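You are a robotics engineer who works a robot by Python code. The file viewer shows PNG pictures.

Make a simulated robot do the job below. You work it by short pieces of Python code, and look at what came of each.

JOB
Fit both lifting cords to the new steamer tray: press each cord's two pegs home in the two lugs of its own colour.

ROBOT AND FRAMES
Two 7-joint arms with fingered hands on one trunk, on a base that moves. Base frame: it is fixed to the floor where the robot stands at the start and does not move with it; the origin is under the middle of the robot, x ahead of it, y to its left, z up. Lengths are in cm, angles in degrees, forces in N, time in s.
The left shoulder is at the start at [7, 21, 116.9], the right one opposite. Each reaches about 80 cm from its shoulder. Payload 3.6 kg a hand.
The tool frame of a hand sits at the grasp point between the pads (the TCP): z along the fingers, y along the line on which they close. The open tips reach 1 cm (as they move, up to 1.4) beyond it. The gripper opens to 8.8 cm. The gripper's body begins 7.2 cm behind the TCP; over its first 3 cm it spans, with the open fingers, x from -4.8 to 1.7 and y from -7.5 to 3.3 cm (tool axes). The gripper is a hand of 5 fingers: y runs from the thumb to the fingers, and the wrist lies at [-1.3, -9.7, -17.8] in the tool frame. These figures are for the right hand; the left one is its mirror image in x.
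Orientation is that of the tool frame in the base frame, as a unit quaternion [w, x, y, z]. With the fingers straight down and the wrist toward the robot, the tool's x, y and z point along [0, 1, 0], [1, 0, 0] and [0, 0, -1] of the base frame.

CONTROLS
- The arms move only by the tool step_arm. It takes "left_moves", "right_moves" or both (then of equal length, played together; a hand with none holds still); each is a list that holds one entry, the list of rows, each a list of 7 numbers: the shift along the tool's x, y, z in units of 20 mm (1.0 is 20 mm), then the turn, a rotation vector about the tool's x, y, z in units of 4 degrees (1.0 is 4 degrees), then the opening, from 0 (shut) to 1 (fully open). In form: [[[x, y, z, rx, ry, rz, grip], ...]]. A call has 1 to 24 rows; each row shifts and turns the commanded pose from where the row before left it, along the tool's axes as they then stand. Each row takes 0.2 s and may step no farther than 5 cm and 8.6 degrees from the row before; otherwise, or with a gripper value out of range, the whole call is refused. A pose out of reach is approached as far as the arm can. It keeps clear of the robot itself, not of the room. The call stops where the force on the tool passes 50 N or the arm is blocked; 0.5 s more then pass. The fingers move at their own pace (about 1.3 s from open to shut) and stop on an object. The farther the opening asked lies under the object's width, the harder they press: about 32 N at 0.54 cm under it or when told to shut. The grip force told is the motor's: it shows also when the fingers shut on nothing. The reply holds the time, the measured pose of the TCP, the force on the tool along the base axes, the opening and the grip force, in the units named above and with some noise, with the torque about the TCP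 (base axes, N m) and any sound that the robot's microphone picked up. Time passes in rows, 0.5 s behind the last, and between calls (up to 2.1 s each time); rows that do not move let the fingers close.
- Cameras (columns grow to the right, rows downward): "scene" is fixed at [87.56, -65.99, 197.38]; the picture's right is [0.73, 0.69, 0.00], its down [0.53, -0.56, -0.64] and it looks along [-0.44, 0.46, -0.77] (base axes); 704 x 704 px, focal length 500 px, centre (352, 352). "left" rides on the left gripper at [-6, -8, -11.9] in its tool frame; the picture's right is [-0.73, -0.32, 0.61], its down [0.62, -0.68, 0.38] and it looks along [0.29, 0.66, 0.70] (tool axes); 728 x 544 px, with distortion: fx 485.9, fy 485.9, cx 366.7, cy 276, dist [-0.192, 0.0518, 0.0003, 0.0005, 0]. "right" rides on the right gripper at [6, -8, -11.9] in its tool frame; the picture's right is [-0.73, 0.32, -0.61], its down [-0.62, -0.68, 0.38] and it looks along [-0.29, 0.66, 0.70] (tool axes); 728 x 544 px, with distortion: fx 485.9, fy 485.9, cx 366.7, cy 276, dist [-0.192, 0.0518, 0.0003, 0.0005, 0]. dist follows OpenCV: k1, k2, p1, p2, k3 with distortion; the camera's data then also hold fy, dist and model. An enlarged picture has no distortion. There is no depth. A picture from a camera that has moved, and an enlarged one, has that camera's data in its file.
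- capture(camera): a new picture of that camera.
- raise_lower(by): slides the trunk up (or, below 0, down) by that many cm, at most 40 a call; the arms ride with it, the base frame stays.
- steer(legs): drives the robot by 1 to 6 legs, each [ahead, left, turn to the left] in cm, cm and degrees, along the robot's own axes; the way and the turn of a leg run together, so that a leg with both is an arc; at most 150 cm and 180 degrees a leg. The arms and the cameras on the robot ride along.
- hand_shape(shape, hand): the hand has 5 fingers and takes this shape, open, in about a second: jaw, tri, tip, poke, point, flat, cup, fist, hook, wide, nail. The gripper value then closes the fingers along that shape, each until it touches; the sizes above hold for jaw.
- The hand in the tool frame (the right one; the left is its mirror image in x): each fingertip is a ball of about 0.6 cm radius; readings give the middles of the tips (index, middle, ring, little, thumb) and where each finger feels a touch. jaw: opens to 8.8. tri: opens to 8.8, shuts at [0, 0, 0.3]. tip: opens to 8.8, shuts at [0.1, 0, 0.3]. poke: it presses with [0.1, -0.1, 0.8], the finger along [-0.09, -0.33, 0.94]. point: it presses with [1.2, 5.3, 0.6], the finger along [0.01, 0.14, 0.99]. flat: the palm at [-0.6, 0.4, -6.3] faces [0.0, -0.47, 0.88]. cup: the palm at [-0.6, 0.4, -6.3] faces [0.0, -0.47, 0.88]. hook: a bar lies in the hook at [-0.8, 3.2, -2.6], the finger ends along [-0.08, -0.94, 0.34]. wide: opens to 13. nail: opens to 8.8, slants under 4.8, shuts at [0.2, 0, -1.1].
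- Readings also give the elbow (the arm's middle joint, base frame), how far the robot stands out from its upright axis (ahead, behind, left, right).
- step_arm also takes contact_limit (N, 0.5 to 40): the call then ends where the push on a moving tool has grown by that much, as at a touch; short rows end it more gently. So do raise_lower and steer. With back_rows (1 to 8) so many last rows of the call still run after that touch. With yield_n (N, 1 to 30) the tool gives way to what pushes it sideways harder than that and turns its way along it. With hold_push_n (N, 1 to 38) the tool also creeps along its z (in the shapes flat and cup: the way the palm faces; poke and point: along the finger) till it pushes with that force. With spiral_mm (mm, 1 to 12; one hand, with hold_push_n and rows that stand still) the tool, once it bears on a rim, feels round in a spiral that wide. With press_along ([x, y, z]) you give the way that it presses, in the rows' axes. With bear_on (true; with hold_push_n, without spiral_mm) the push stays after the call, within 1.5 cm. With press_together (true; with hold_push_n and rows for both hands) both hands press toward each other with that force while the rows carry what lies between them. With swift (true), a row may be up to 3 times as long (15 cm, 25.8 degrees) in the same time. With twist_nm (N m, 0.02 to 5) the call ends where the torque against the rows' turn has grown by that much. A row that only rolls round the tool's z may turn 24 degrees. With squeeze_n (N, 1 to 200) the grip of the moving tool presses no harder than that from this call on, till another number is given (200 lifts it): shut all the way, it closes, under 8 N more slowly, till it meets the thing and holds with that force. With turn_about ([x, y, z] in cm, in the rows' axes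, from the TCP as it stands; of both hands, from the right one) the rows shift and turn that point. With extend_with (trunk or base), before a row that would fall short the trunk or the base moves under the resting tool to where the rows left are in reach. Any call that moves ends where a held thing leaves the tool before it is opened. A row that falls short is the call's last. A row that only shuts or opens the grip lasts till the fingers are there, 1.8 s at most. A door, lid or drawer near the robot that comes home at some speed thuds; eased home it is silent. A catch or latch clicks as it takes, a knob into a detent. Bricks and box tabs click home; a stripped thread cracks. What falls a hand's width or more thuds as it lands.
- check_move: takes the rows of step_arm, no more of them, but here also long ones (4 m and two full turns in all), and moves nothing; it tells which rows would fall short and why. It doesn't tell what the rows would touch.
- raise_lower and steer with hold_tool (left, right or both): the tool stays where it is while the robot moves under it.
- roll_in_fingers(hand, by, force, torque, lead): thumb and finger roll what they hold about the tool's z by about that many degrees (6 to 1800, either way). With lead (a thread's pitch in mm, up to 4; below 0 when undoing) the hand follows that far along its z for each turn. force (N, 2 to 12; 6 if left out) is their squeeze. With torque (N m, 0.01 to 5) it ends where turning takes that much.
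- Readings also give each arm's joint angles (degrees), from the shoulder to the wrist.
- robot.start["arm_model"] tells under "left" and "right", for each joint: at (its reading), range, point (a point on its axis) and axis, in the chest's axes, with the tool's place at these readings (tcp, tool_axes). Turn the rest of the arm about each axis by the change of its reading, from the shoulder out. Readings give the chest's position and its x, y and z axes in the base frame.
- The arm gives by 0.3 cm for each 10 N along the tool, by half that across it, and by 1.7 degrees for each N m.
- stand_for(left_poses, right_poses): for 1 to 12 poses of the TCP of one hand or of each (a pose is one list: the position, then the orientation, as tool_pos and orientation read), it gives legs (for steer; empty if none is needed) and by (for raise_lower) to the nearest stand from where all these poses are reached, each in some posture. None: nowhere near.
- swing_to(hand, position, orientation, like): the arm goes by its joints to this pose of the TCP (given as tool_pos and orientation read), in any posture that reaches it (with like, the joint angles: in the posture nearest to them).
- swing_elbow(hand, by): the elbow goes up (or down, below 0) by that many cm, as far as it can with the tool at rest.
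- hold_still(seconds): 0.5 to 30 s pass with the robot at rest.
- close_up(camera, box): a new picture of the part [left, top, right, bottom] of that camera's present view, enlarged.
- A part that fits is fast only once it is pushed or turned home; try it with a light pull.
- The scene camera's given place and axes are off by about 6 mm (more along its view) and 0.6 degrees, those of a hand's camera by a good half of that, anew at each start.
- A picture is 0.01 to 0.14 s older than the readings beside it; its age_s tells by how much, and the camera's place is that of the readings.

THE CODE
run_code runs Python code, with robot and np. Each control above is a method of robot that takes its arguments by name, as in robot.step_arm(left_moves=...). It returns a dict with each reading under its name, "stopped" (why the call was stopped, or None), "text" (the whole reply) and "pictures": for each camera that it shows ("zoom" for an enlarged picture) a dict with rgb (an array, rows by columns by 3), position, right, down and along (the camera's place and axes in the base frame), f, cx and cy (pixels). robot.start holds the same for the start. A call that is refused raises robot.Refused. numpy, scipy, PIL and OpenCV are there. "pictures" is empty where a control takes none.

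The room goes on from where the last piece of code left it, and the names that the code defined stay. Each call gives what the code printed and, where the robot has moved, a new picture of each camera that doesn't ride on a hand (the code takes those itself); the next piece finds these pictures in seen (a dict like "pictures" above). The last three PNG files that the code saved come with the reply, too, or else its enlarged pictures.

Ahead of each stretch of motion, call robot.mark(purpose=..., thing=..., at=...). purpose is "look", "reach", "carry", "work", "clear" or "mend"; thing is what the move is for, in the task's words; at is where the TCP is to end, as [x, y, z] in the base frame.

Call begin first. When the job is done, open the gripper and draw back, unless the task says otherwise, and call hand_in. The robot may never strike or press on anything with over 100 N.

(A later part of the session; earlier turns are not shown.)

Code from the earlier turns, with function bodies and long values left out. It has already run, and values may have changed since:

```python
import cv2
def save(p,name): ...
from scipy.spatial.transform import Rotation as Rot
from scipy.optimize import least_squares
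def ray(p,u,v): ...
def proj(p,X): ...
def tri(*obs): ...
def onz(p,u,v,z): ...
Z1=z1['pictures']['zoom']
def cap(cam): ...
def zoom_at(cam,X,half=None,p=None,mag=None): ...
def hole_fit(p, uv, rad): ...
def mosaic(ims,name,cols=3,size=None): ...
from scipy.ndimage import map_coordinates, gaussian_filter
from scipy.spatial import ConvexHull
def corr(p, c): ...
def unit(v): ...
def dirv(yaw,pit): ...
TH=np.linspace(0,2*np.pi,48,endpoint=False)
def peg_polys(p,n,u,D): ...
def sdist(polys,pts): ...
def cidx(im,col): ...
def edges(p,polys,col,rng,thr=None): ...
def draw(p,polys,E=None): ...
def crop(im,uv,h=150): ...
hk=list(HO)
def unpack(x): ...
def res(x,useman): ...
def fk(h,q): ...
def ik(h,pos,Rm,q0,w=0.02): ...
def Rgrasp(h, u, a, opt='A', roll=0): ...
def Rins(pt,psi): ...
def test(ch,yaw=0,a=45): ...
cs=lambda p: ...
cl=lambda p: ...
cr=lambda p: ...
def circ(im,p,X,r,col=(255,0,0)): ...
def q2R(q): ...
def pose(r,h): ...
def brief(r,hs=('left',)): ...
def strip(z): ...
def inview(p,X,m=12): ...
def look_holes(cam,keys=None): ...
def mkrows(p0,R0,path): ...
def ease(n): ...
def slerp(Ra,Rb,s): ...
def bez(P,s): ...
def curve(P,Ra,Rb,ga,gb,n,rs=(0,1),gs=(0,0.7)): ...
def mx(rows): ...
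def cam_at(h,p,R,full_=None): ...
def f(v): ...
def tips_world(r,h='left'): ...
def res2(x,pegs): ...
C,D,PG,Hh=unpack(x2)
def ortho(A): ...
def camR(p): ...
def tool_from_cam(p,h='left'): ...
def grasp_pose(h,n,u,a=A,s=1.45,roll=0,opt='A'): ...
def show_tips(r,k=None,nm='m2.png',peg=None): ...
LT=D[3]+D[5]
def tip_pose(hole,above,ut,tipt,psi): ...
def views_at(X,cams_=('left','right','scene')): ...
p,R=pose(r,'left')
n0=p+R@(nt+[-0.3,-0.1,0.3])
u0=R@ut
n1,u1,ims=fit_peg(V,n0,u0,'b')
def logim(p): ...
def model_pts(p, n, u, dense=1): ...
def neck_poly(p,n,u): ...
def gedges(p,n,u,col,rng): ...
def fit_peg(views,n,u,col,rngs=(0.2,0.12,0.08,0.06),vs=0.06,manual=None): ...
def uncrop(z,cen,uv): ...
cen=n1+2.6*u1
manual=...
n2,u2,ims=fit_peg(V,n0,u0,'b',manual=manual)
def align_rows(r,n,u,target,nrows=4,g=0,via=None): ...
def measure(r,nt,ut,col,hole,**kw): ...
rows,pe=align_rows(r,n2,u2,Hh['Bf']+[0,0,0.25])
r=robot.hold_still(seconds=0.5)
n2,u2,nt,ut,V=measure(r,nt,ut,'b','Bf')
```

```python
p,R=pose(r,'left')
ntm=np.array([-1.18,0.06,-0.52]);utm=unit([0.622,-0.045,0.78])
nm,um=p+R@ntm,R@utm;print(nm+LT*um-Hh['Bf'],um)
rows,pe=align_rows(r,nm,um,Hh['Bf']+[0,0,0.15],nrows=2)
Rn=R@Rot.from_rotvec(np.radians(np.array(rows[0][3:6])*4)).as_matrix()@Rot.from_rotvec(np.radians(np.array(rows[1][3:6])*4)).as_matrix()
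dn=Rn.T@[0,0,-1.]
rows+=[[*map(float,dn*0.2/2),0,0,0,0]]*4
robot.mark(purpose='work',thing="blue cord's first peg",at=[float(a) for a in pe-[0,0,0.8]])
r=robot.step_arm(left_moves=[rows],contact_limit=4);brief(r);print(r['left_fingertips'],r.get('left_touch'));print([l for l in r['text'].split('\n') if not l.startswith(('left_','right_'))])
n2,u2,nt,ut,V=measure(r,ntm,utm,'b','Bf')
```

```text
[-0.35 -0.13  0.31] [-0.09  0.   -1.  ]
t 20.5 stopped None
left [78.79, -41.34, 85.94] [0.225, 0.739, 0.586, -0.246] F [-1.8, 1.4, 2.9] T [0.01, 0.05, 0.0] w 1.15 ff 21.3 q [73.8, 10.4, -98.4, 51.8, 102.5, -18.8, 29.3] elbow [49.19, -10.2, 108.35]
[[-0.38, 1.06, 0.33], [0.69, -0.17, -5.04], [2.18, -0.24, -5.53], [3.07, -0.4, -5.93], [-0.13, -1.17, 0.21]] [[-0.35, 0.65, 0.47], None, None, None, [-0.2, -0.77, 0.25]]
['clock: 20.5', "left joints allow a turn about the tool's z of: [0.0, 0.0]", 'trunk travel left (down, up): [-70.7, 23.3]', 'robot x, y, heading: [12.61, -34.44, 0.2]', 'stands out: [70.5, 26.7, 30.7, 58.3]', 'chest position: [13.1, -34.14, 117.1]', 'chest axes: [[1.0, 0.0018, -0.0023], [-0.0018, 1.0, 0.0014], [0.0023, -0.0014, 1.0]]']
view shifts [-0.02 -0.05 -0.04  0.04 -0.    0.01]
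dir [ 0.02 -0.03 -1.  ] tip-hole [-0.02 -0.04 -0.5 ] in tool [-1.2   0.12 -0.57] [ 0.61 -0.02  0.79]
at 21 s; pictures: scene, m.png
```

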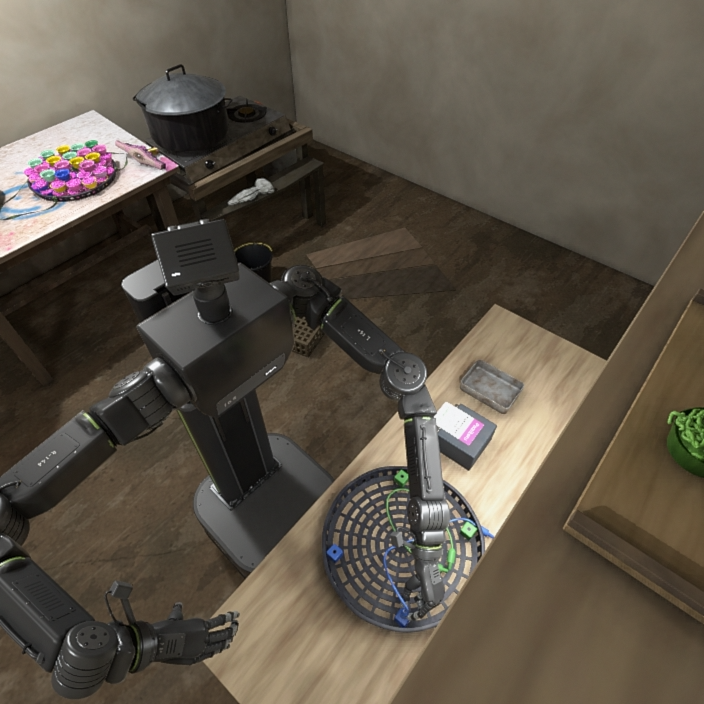

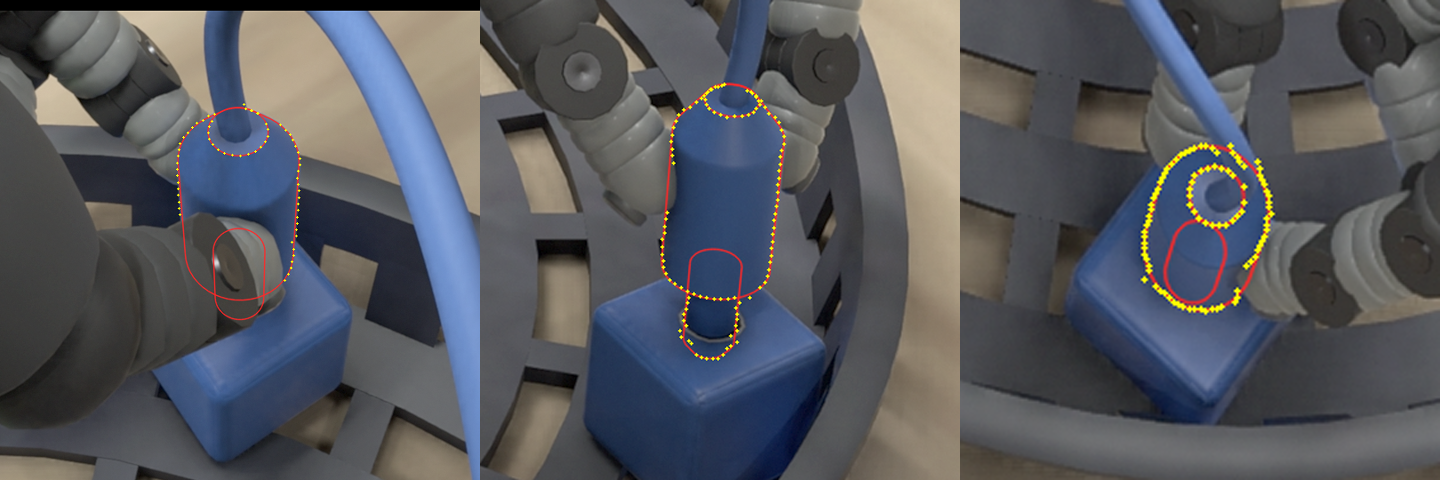

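```python
def other(r): print([l for l in r['text'].split('\n') if not l.startswith(('left_','right_','trunk','robot x','stands','chest','left joints','right joints'))])
def vrows(r,d,n,g=0):
    p,R=pose(r,'left');v=R.T@np.array(d,float)/n/2
    return [[*map(float,v),0,0,0,g]]*n
p,R=pose(r,'left')
robot.mark(purpose='work',thing="blue cord's first peg",at=[float(a) for a in p-[0,0,1.15]])
r=robot.step_arm(left_moves=[vrows(r,[-0.04,0.03,-1.4],7)],contact_limit=16);brief(r);print(r['left_fingertips'],r.get('left_touch'));other(r)
n2,u2,nt,ut,V=measure(r,nt,ut,'b','Bf')
```

```text
t 22.1 stopped stopped in row 5 (left hand): the held thing left the tool; the commanded pose is now the measured one
left [78.9, -41.24, 85.29] [0.225, 0.739, 0.586, -0.245] F [0.3, 0.8, -1.2] T [0.05, 0.0, 0.03] w 0.28 ff 6.2 q [72.9, 10.2, -97.7, 51.2, 102.4, -18.7, 28.3] elbow [49.35, -10.5, 107.85]
[[-0.13, 0.35, 0.35], [0.69, -0.22, -4.28], [2.13, -0.54, -4.89], [3.09, -0.74, -5.38], [0.03, -0.5, 0.11]] None
['clock: 22.1', 'stopped in row 5 (left hand): the held thing left the tool; the commanded pose is now the measured one']
view shifts [ 0.03  0.05  0.04 -0.03  0.01 -0.  ]
dir [-0.05 -0.01 -1.  ] tip-hole [ 0.08  0.05 -1.22] in tool [-1.16  0.41 -0.49] [ 0.6  -0.09  0.79]
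at 23 s; pictures: scene, m.png
```

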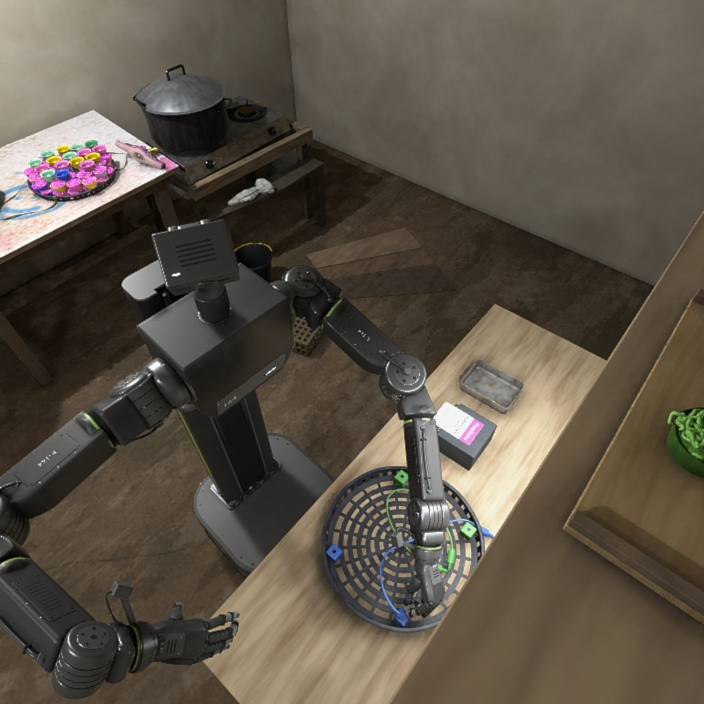

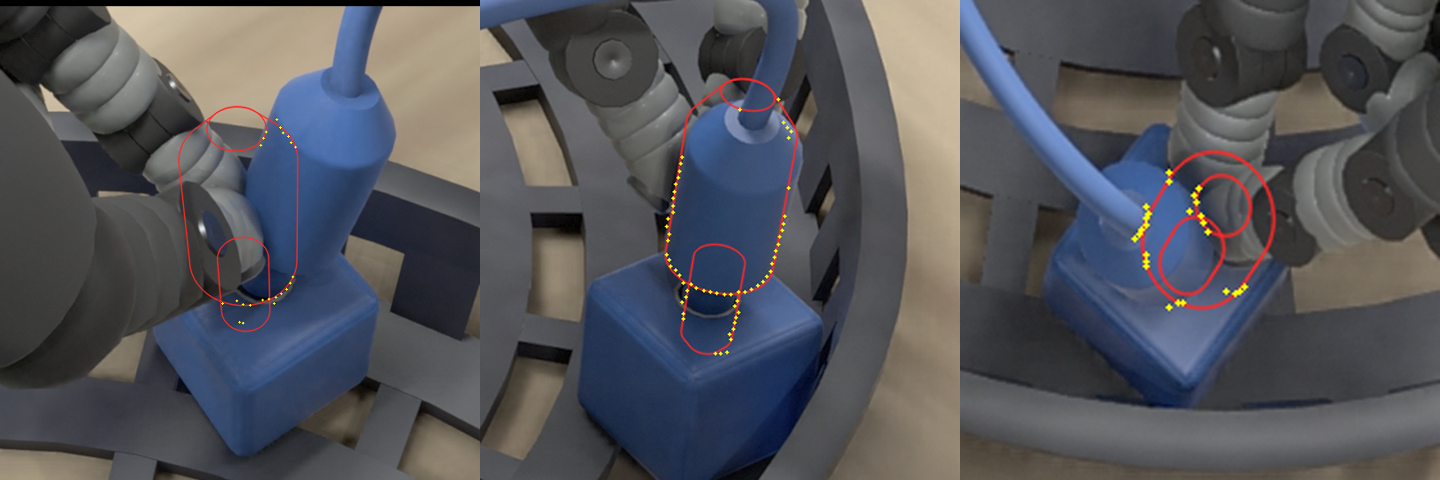

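```python
V=views_at(Hh['Bf']+[0,0,2])
mosaic([v['rgb'] for v in V],'m.png',3,size=600)
pl,_=cap('left');pr,_=cap('right');mosaic([pl['rgb'],pr['rgb']],'m2.png',2)
z=robot.close_up(camera='scene',box=[310,450,510,650])['pictures']['zoom'];save(z,'z.png')
```

```text
at 23 s; pictures: m.png, m2.png, z.png
```

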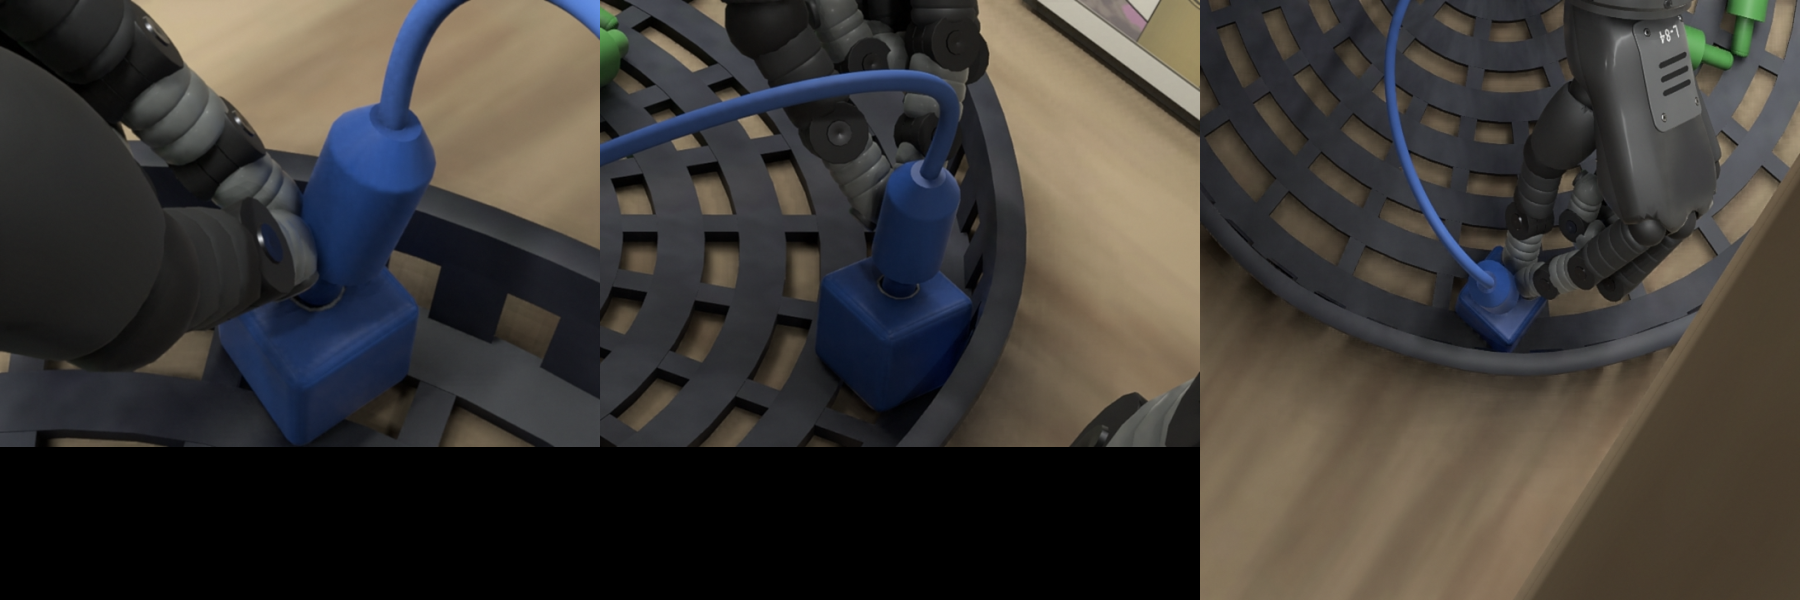

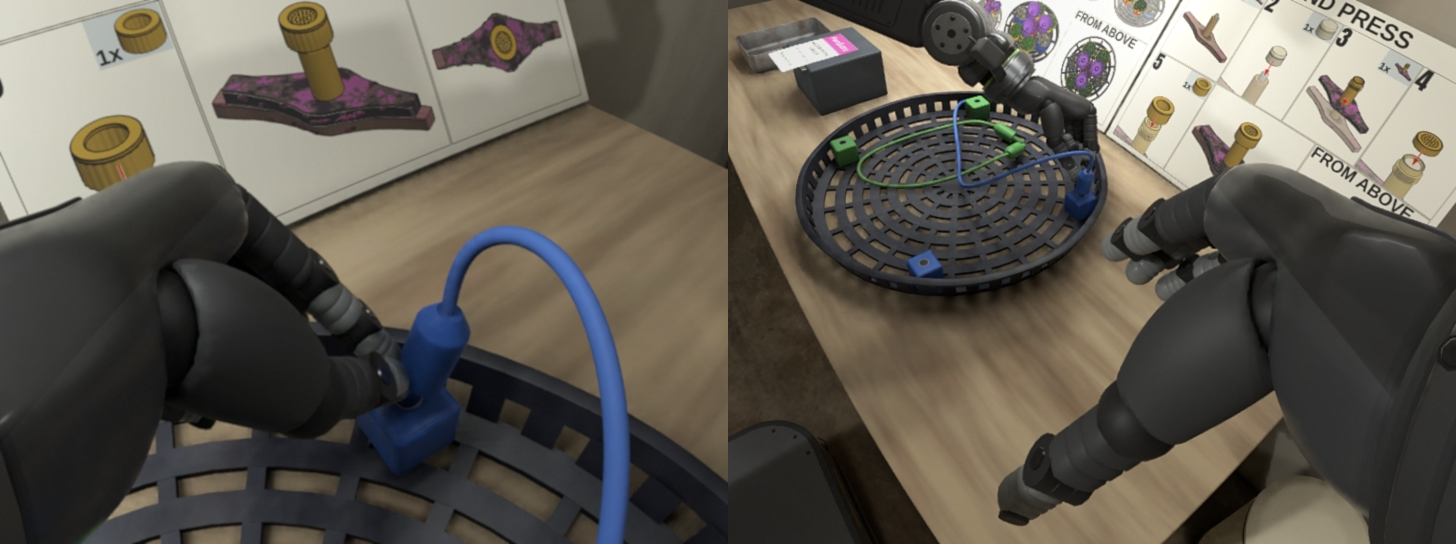

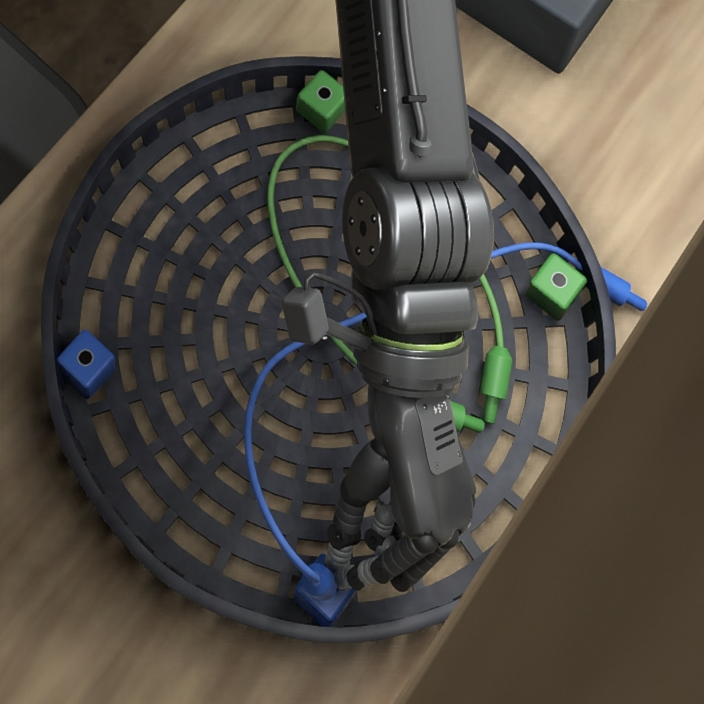

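```python
s_=728/600;s2=704/600
manual=[(0,0,np.array([394,117])*s_),(1,0,np.array([331,177])*s_),(2,0,np.array([290,283])*s2)]
u0=unit([0,0.35,-1]);n0=Hh['Bf']-4*u0
n2,u2,ims=fit_peg(V,n0,u0,'b',manual=manual);mosaic(ims,'m.png',3)
print(n2,u2,np.degrees(np.arccos(-u2[2])),n2+LT*u2-Hh['Bf'])
```

```text
view shifts [-0.01 -0.02 -0.03  0.02  0.01  0.02]
[ 78.25 -43.16  87.16] [ 0.1   0.22 -0.97] 14.34712330442789 [-0.08 -0.11 -0.35]
at 23 s; pictures: m.png
```

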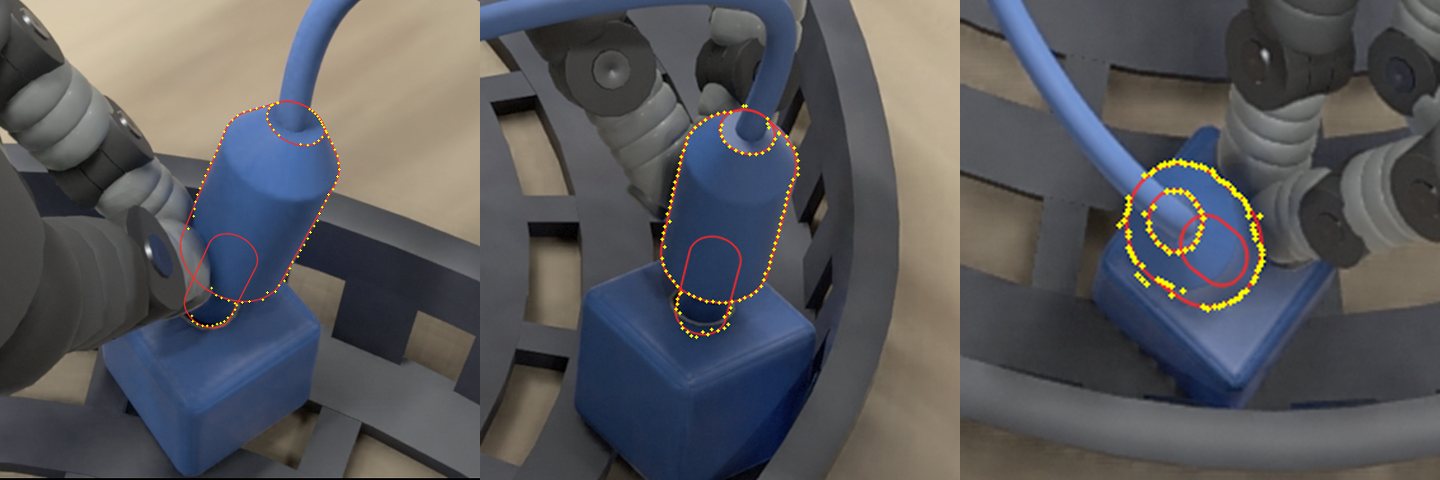

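```python
def R_for(u,a,psi,h='left'):
    pt=np.array([(1 if h=='left' else -1)*np.sin(np.radians(a)),0,np.cos(np.radians(a))])
    y=dirv(psi,0);y=unit(y-u*(y@u));yt=np.array([0,1.,0])
    return np.array([u,y,np.cross(u,y)]).T@np.array([pt,yt,np.cross(pt,yt)]),pt
Rg,pt=R_for(u2,28,-22)
p,R=pose(r,'left')
pb=p+[0.3,2.6,3.0]
rows=mkrows(p,R,curve([p,p+[0.1,1.5,0.8],pb],R,Rg,0.04,0.35,6,gs=(0.3,1)))
print(mx(rows),robot.check_move(left_moves=[rows])['text'][:60])
robot.mark(purpose='mend',thing="blue cord's first peg",at=[float(a) for a in pb])
r=robot.step_arm(left_moves=[rows]);brief(r)
r=robot.hand_shape(shape='tri',hand='left');brief(r);print(r['left_fingertips'])
V=views_at(Hh['Bf']+[0,0,2.5])
n3,u3,ims=fit_peg(V,n2,u2,'b');mosaic(ims,'m.png',3)
print(n3,u3,np.degrees(np.arccos(-u3[2])),n3+LT*u3-Hh['Bf'])
pl,_=cap('left');pr,_=cap('right');mosaic([pl['rgb'],pr['rgb']],'m2.png',2)
```

```text
(np.float64(0.89), np.float64(5.75)) every row is in reach
left fingertips at the last pose, as n
t 24.7 stopped None
left [79.2, -38.67, 88.28] [0.072, 0.826, 0.552, -0.094] F [0.7, -0.6, -0.6] T [0.03, 0.0, 0.0] w 3.17 ff 0.0 q [85.9, 7.8, -108.9, 54.9, 89.6, -32.1, 34.0] elbow [50.44, -11.58, 114.18]
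t 25.6 stopped None
left [79.16, -38.7, 88.29] [0.072, 0.826, 0.552, -0.093] F [0.1, 0.3, 1.1] T [0.01, -0.02, 0.01] w 8.02 ff 0.0 q [86.0, 7.8, -109.0, 55.1, 89.4, -32.1, 34.3] elbow [50.44, -11.58, 114.18]
[[-0.66, 4.93, 0.33], [0.69, 4.69, 0.36], [2.08, -0.65, -4.74], [3.07, -0.65, -5.16], [-0.05, -5.06, 0.1]]
view shifts [ 0.   -0.01 -0.03 -0.    0.01  0.02]
[ 78.28 -43.29  87.14] [ 0.03  0.33 -0.94] 19.125957823197954 [-0.41  0.23 -0.25]
at 29 s; pictures: scene, m.png, m2.png
```

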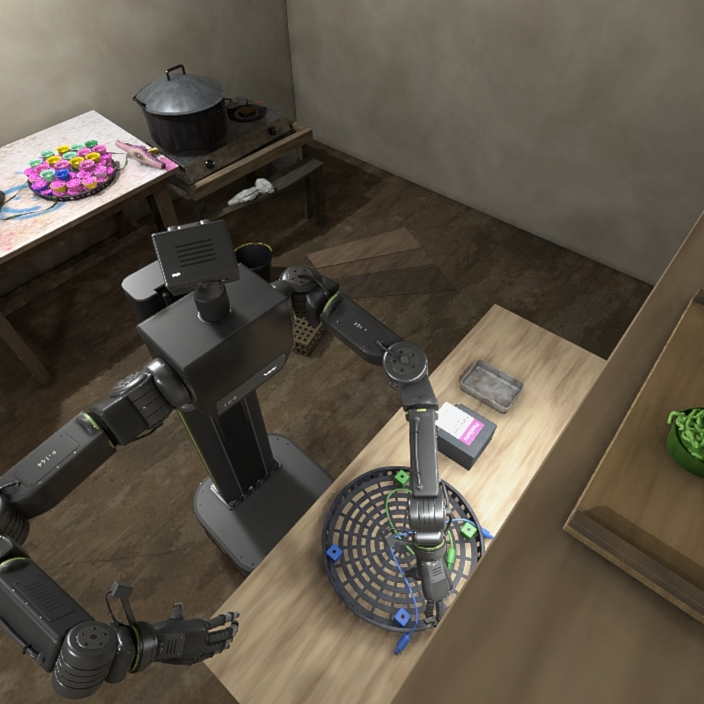

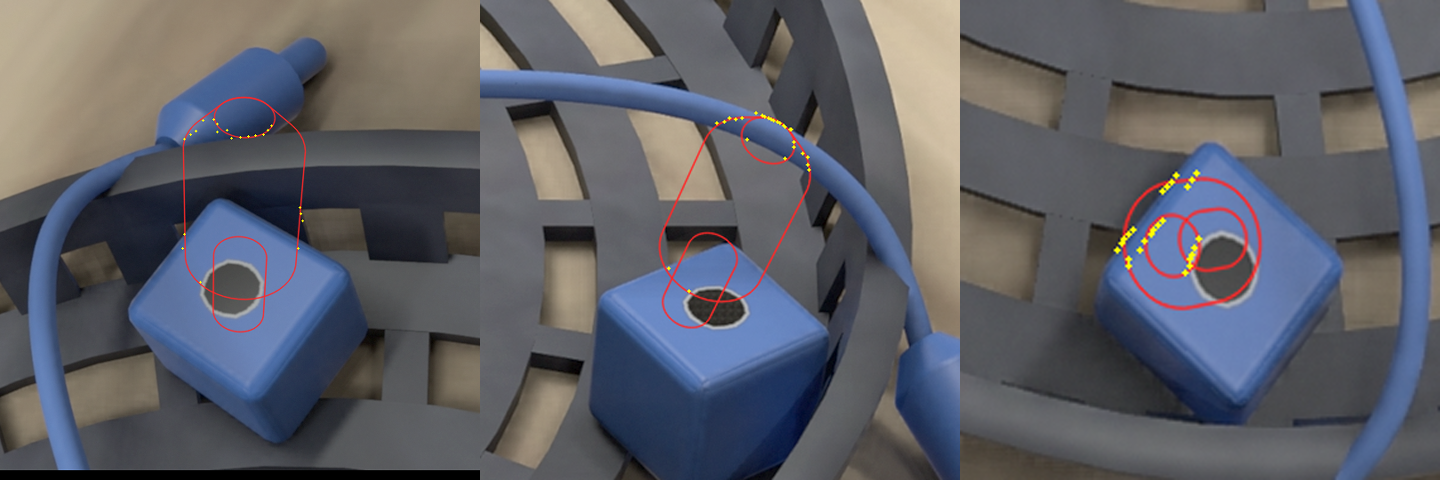

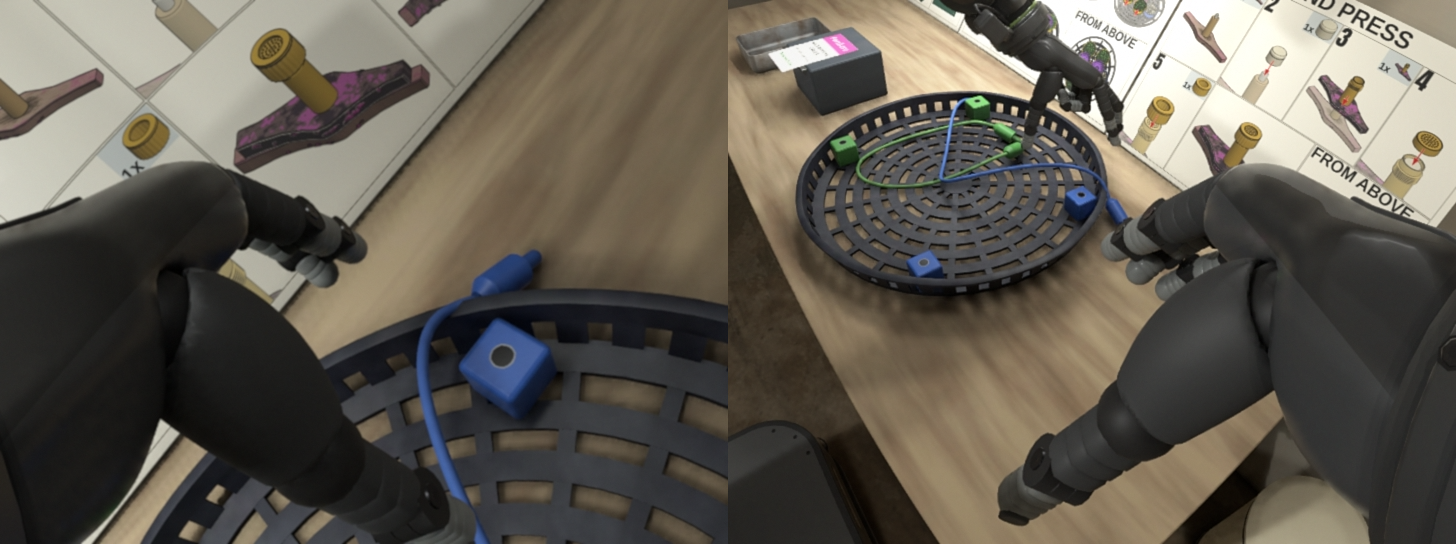

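```python
z=robot.close_up(camera='scene',box=[310,470,520,680])['pictures']['zoom'];save(z,'z.png')
X,e=tri((cl(pl),508,274),(cr(pr),389,210));print(X,e)
V=views_at(X);mosaic([v['rgb'] for v in V],'m.png',3,size=600)
V1=views_at(np.array([81,-16,82.]),('right','scene'));mosaic([v['rgb'] for v in V1],'m2.png',3,size=600)
```

```text
[ 81.38 -45.6   82.19] [0.04, 0.04]
at 33 s; pictures: z.png, m.png, m2.png
```

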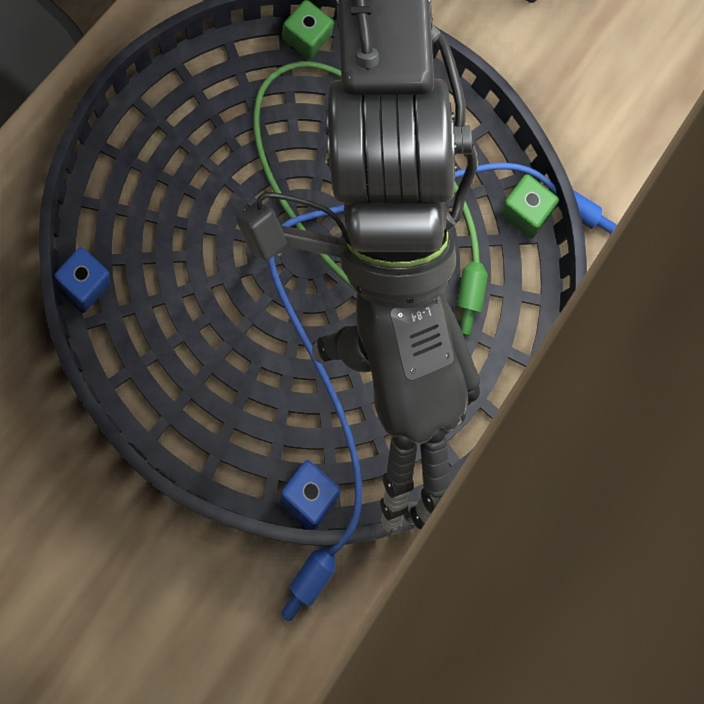

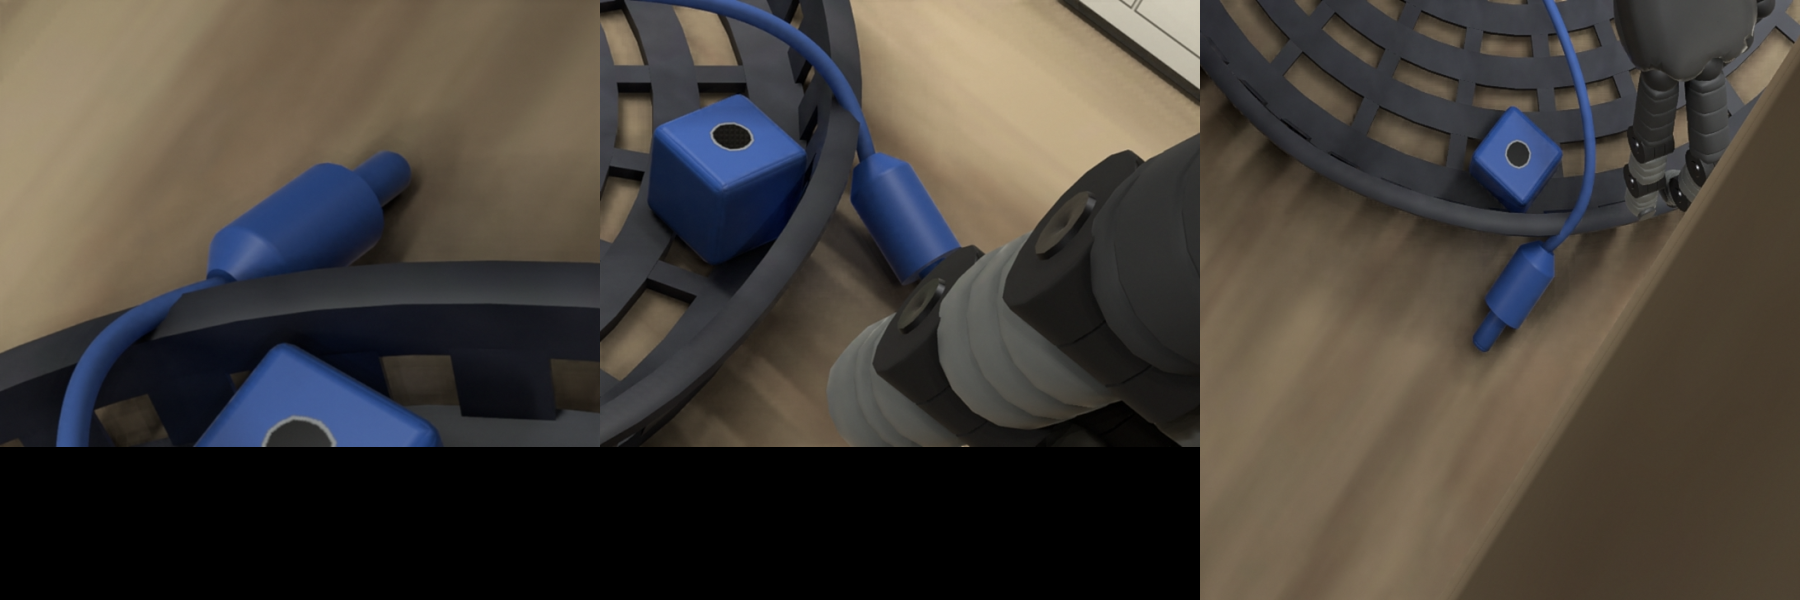

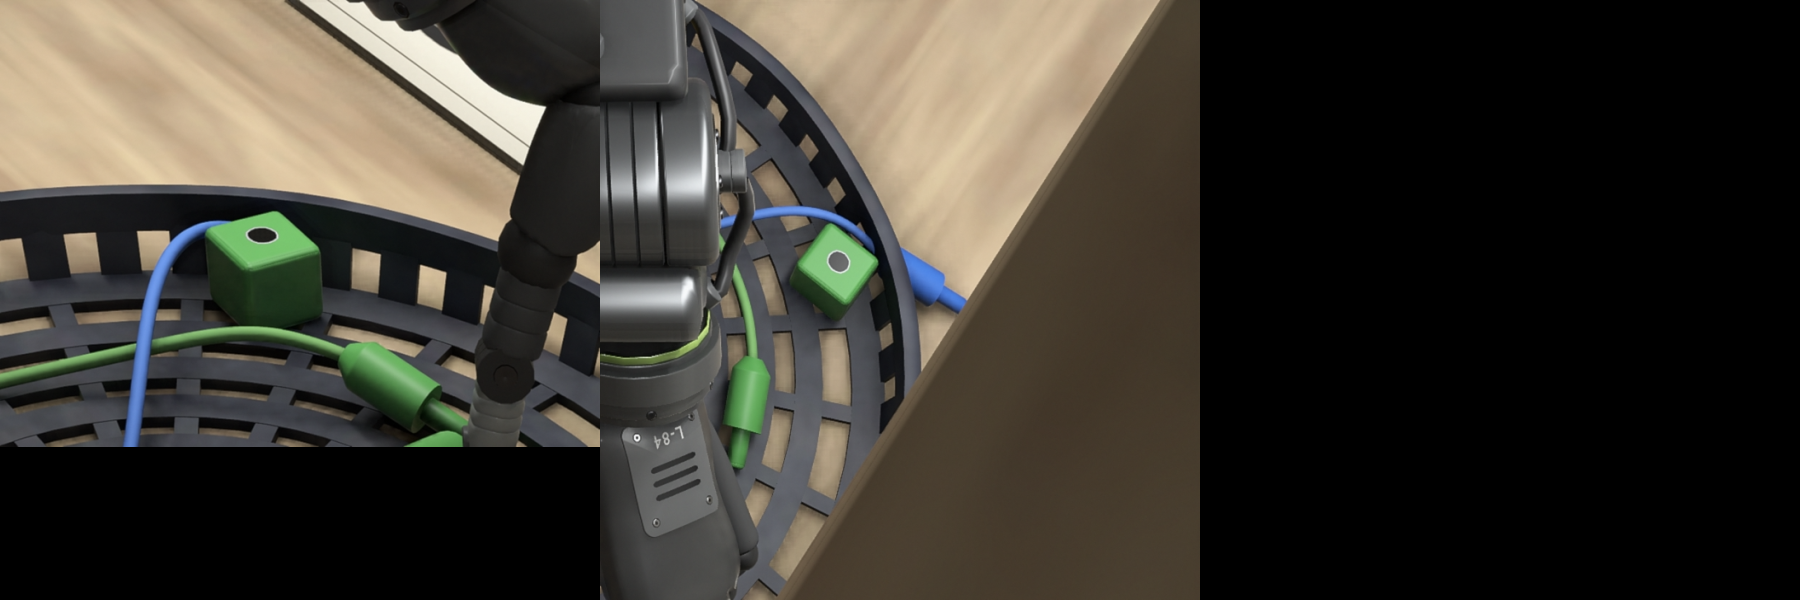

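```python
def bright(im,g=0.7): return np.clip(255*(np.asarray(im)/255.)**g,0,255).astype(np.uint8)
a=zoom_at('scene',np.array([80,-16.5,82.]),mag=6);b=zoom_at('right',np.array([79,-16.5,82.]),mag=6)
ia=cv2.resize(crop(bright(a['rgb']),proj(cs(a),[80,-16.5,82]),130),(780,780),interpolation=cv2.INTER_CUBIC)
ib=cv2.resize(crop(bright(b['rgb']),proj(cr(b),[79,-16.5,82]),170),(780,780),interpolation=cv2.INTER_CUBIC)
mosaic([ia,ib],'m.png',2)
manual=[(0,0,np.array([220,275])*s_),(0,LT-.05,np.array([397,167])*s_),(1,0,np.array([268,160])*s_),(2,0,np.array([348,248])*s2),(2,LT-.05,np.array([281,345])*s2)]
V=views_at(X)
nb,ub,ims=fit_peg(V,np.array([81.3,-44,82.5]),dirv(-78,27),'b',manual=manual);mosaic(ims,'m2.png',3)
def yp(u): return np.round([np.degrees(np.arctan2(u[1],u[0])),np.degrees(-np.arcsin(u[2]))],1)
print(nb,yp(ub),nb+LT*ub)
```

```text
view shifts [ 0.02  0.   -0.01 -0.01  0.01  0.02]
[ 81.65 -43.79  82.29] [-87.6  25.3] [ 81.82 -47.94  80.32]
at 37 s; pictures: m.png, m2.png
```

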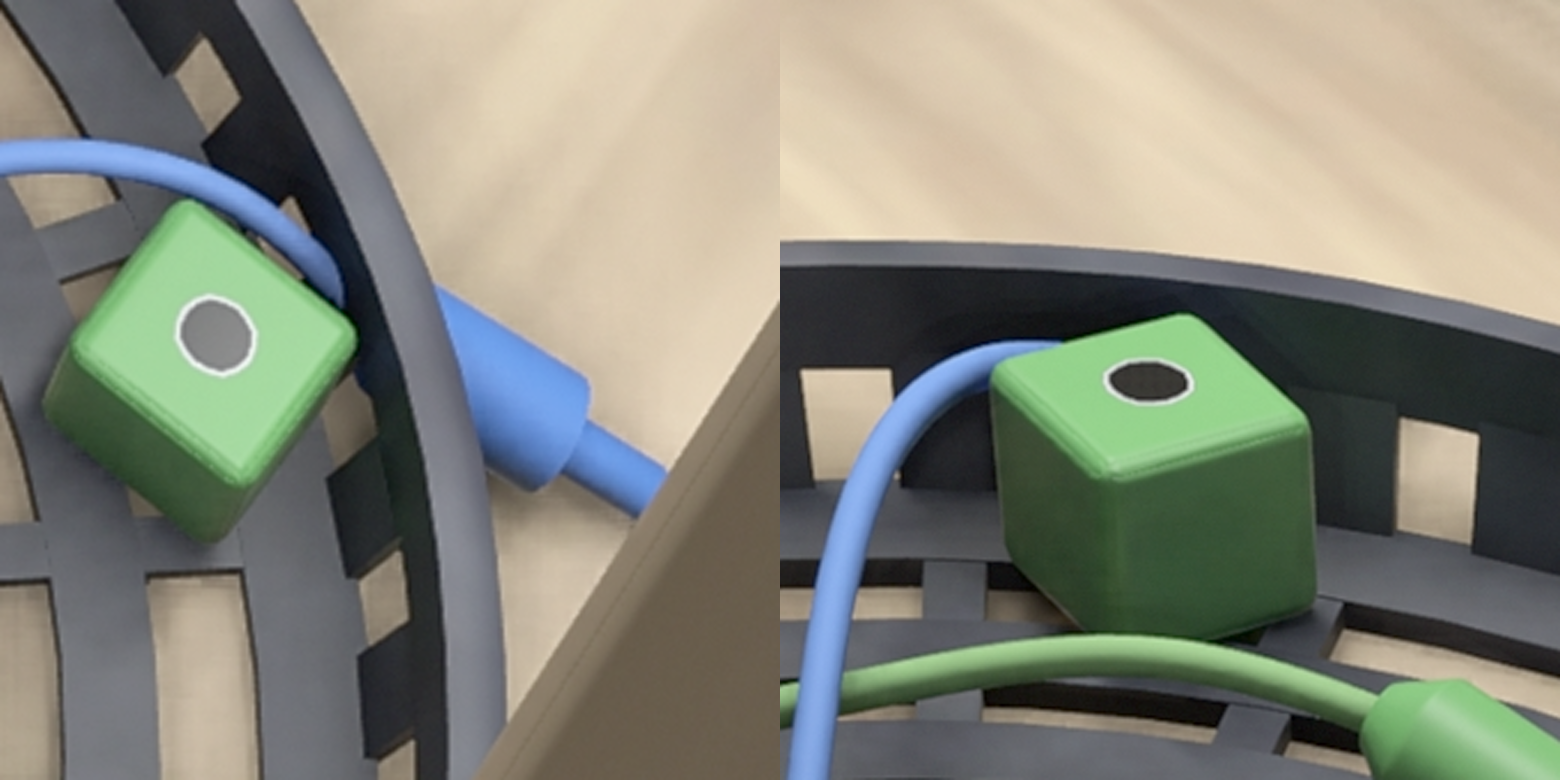

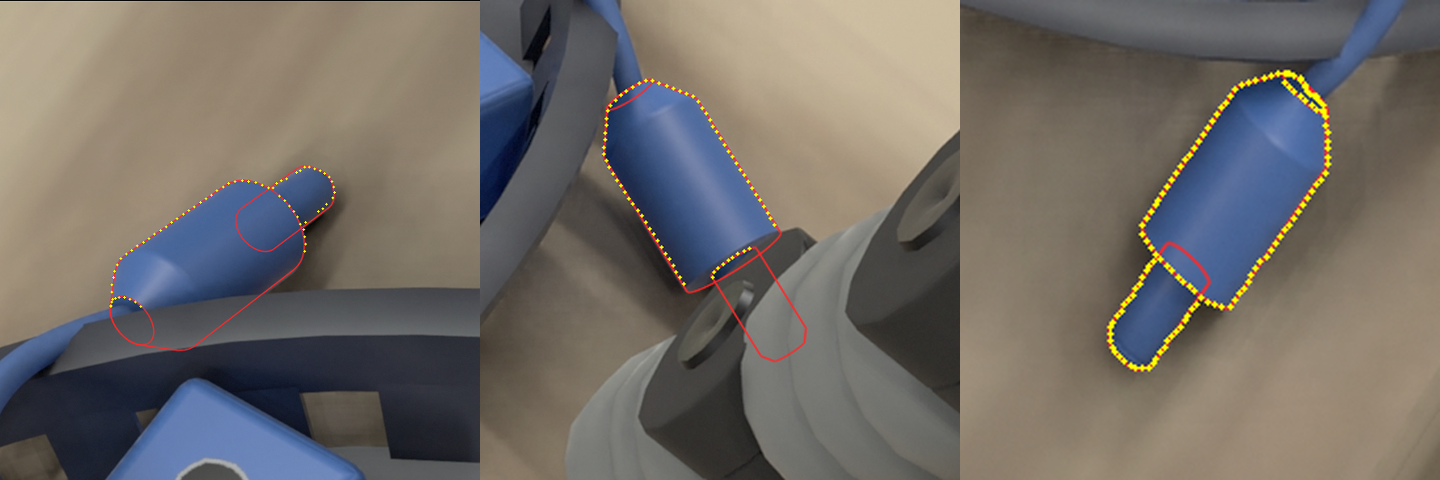

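```python
pr,_=cap('right');zr=robot.close_up(camera='right',box=[60,70,400,324])['pictures']['zoom'];zrc=cr(zr);Z1c=cs(Z1)
cen=np.mean([Hh[k] for k in hk],0);print(cen)
def ring(c,R,z,n=180): t=np.linspace(0,2*np.pi,n,endpoint=False);return np.c_[c[0]+R*np.cos(t),c[1]+R*np.sin(t),np.full(n,z)],t
def rim_pts(p,c,R,z,sel,rng=10):
    P,t=ring(c,R,z);P2,_=ring(c,R+0.1,z);q=proj(p,P);q2=proj(p,P2);L=logim(p).mean(2);out=[]
    for a,b,tt in zip(q,q2,np.degrees(t)):
        if not sel(tt): continue
        nn=unit(b-a);r_=np.arange(-rng,rng,0.5);S=a+np.outer(r_,nn)
        pr_=map_coordinates(L,[S[:,1],S[:,0]],order=1);g=pr_[4:]-pr_[:-4];j=np.argmax(g)
        if g[j]>0.25: out.append(S[j+2])
    return np.array(out)
xr=np.array([cen[0],cen[1],18.3,83.0])
for it in range(2):
    A1=rim_pts(Z1c,xr[:2],xr[2],xr[3],lambda t:55<t<200 or 290<t<312,6);A2=rim_pts(zrc,xr[:2],xr[2],xr[3],lambda t:t<140 or t>335,6)
    def f(x): return np.r_[[np.linalg.norm(onz(Z1c,*a,x[3])[:2]-x[:2])-x[2] for a in A1],[np.linalg.norm(onz(zrc,*a,x[3])[:2]-x[:2])-x[2] for a in A2],(x[:2]-cen[:2])*3]
    xr=least_squares(f,xr,loss='soft_l1',f_scale=0.05).x;print(xr,len(A1),len(A2))
ims=[]
for p_ in (Z1c,zrc):
    im=bright(p_['rgb'])
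    for R_,z_,col in ((xr[2],xr[3],(255,0,0)),(17.0,80.5,(255,255,0))):
        for q in proj(p_,ring(xr[:2],R_,z_)[0]): cv2.circle(im,tuple(np.round(q).astype(int)),1,col,-1)
    ims.append(im)
mosaic(ims,'m.png',2)
a=cs(zoom_at('scene',np.array([81,-16.5,81.]),mag=6))
n_=onz(a,*(np.round(proj(a,[80,-16.5,82]))+(np.array([345,305])-390)/3),80.9)
nb1,ub1,ims=fit_peg([a],n_,dirv(12,5),'b',rngs=(0.3,0.2,0.1,0.06));mosaic(ims,'m2.png',1);print(n_,nb1,yp(ub1))
```

```text
[ 68.69 -30.24  83.05]
[ 68.65 -30.28  18.52  82.68] 70 78
[ 68.67 -30.28  18.57  82.57] 70 79
view shifts [0. 0.]
[ 78.87 -15.51  80.9 ] [ 79.03 -15.61  81.15] [19.7 22.4]
at 42 s; pictures: m.png, m2.png
```

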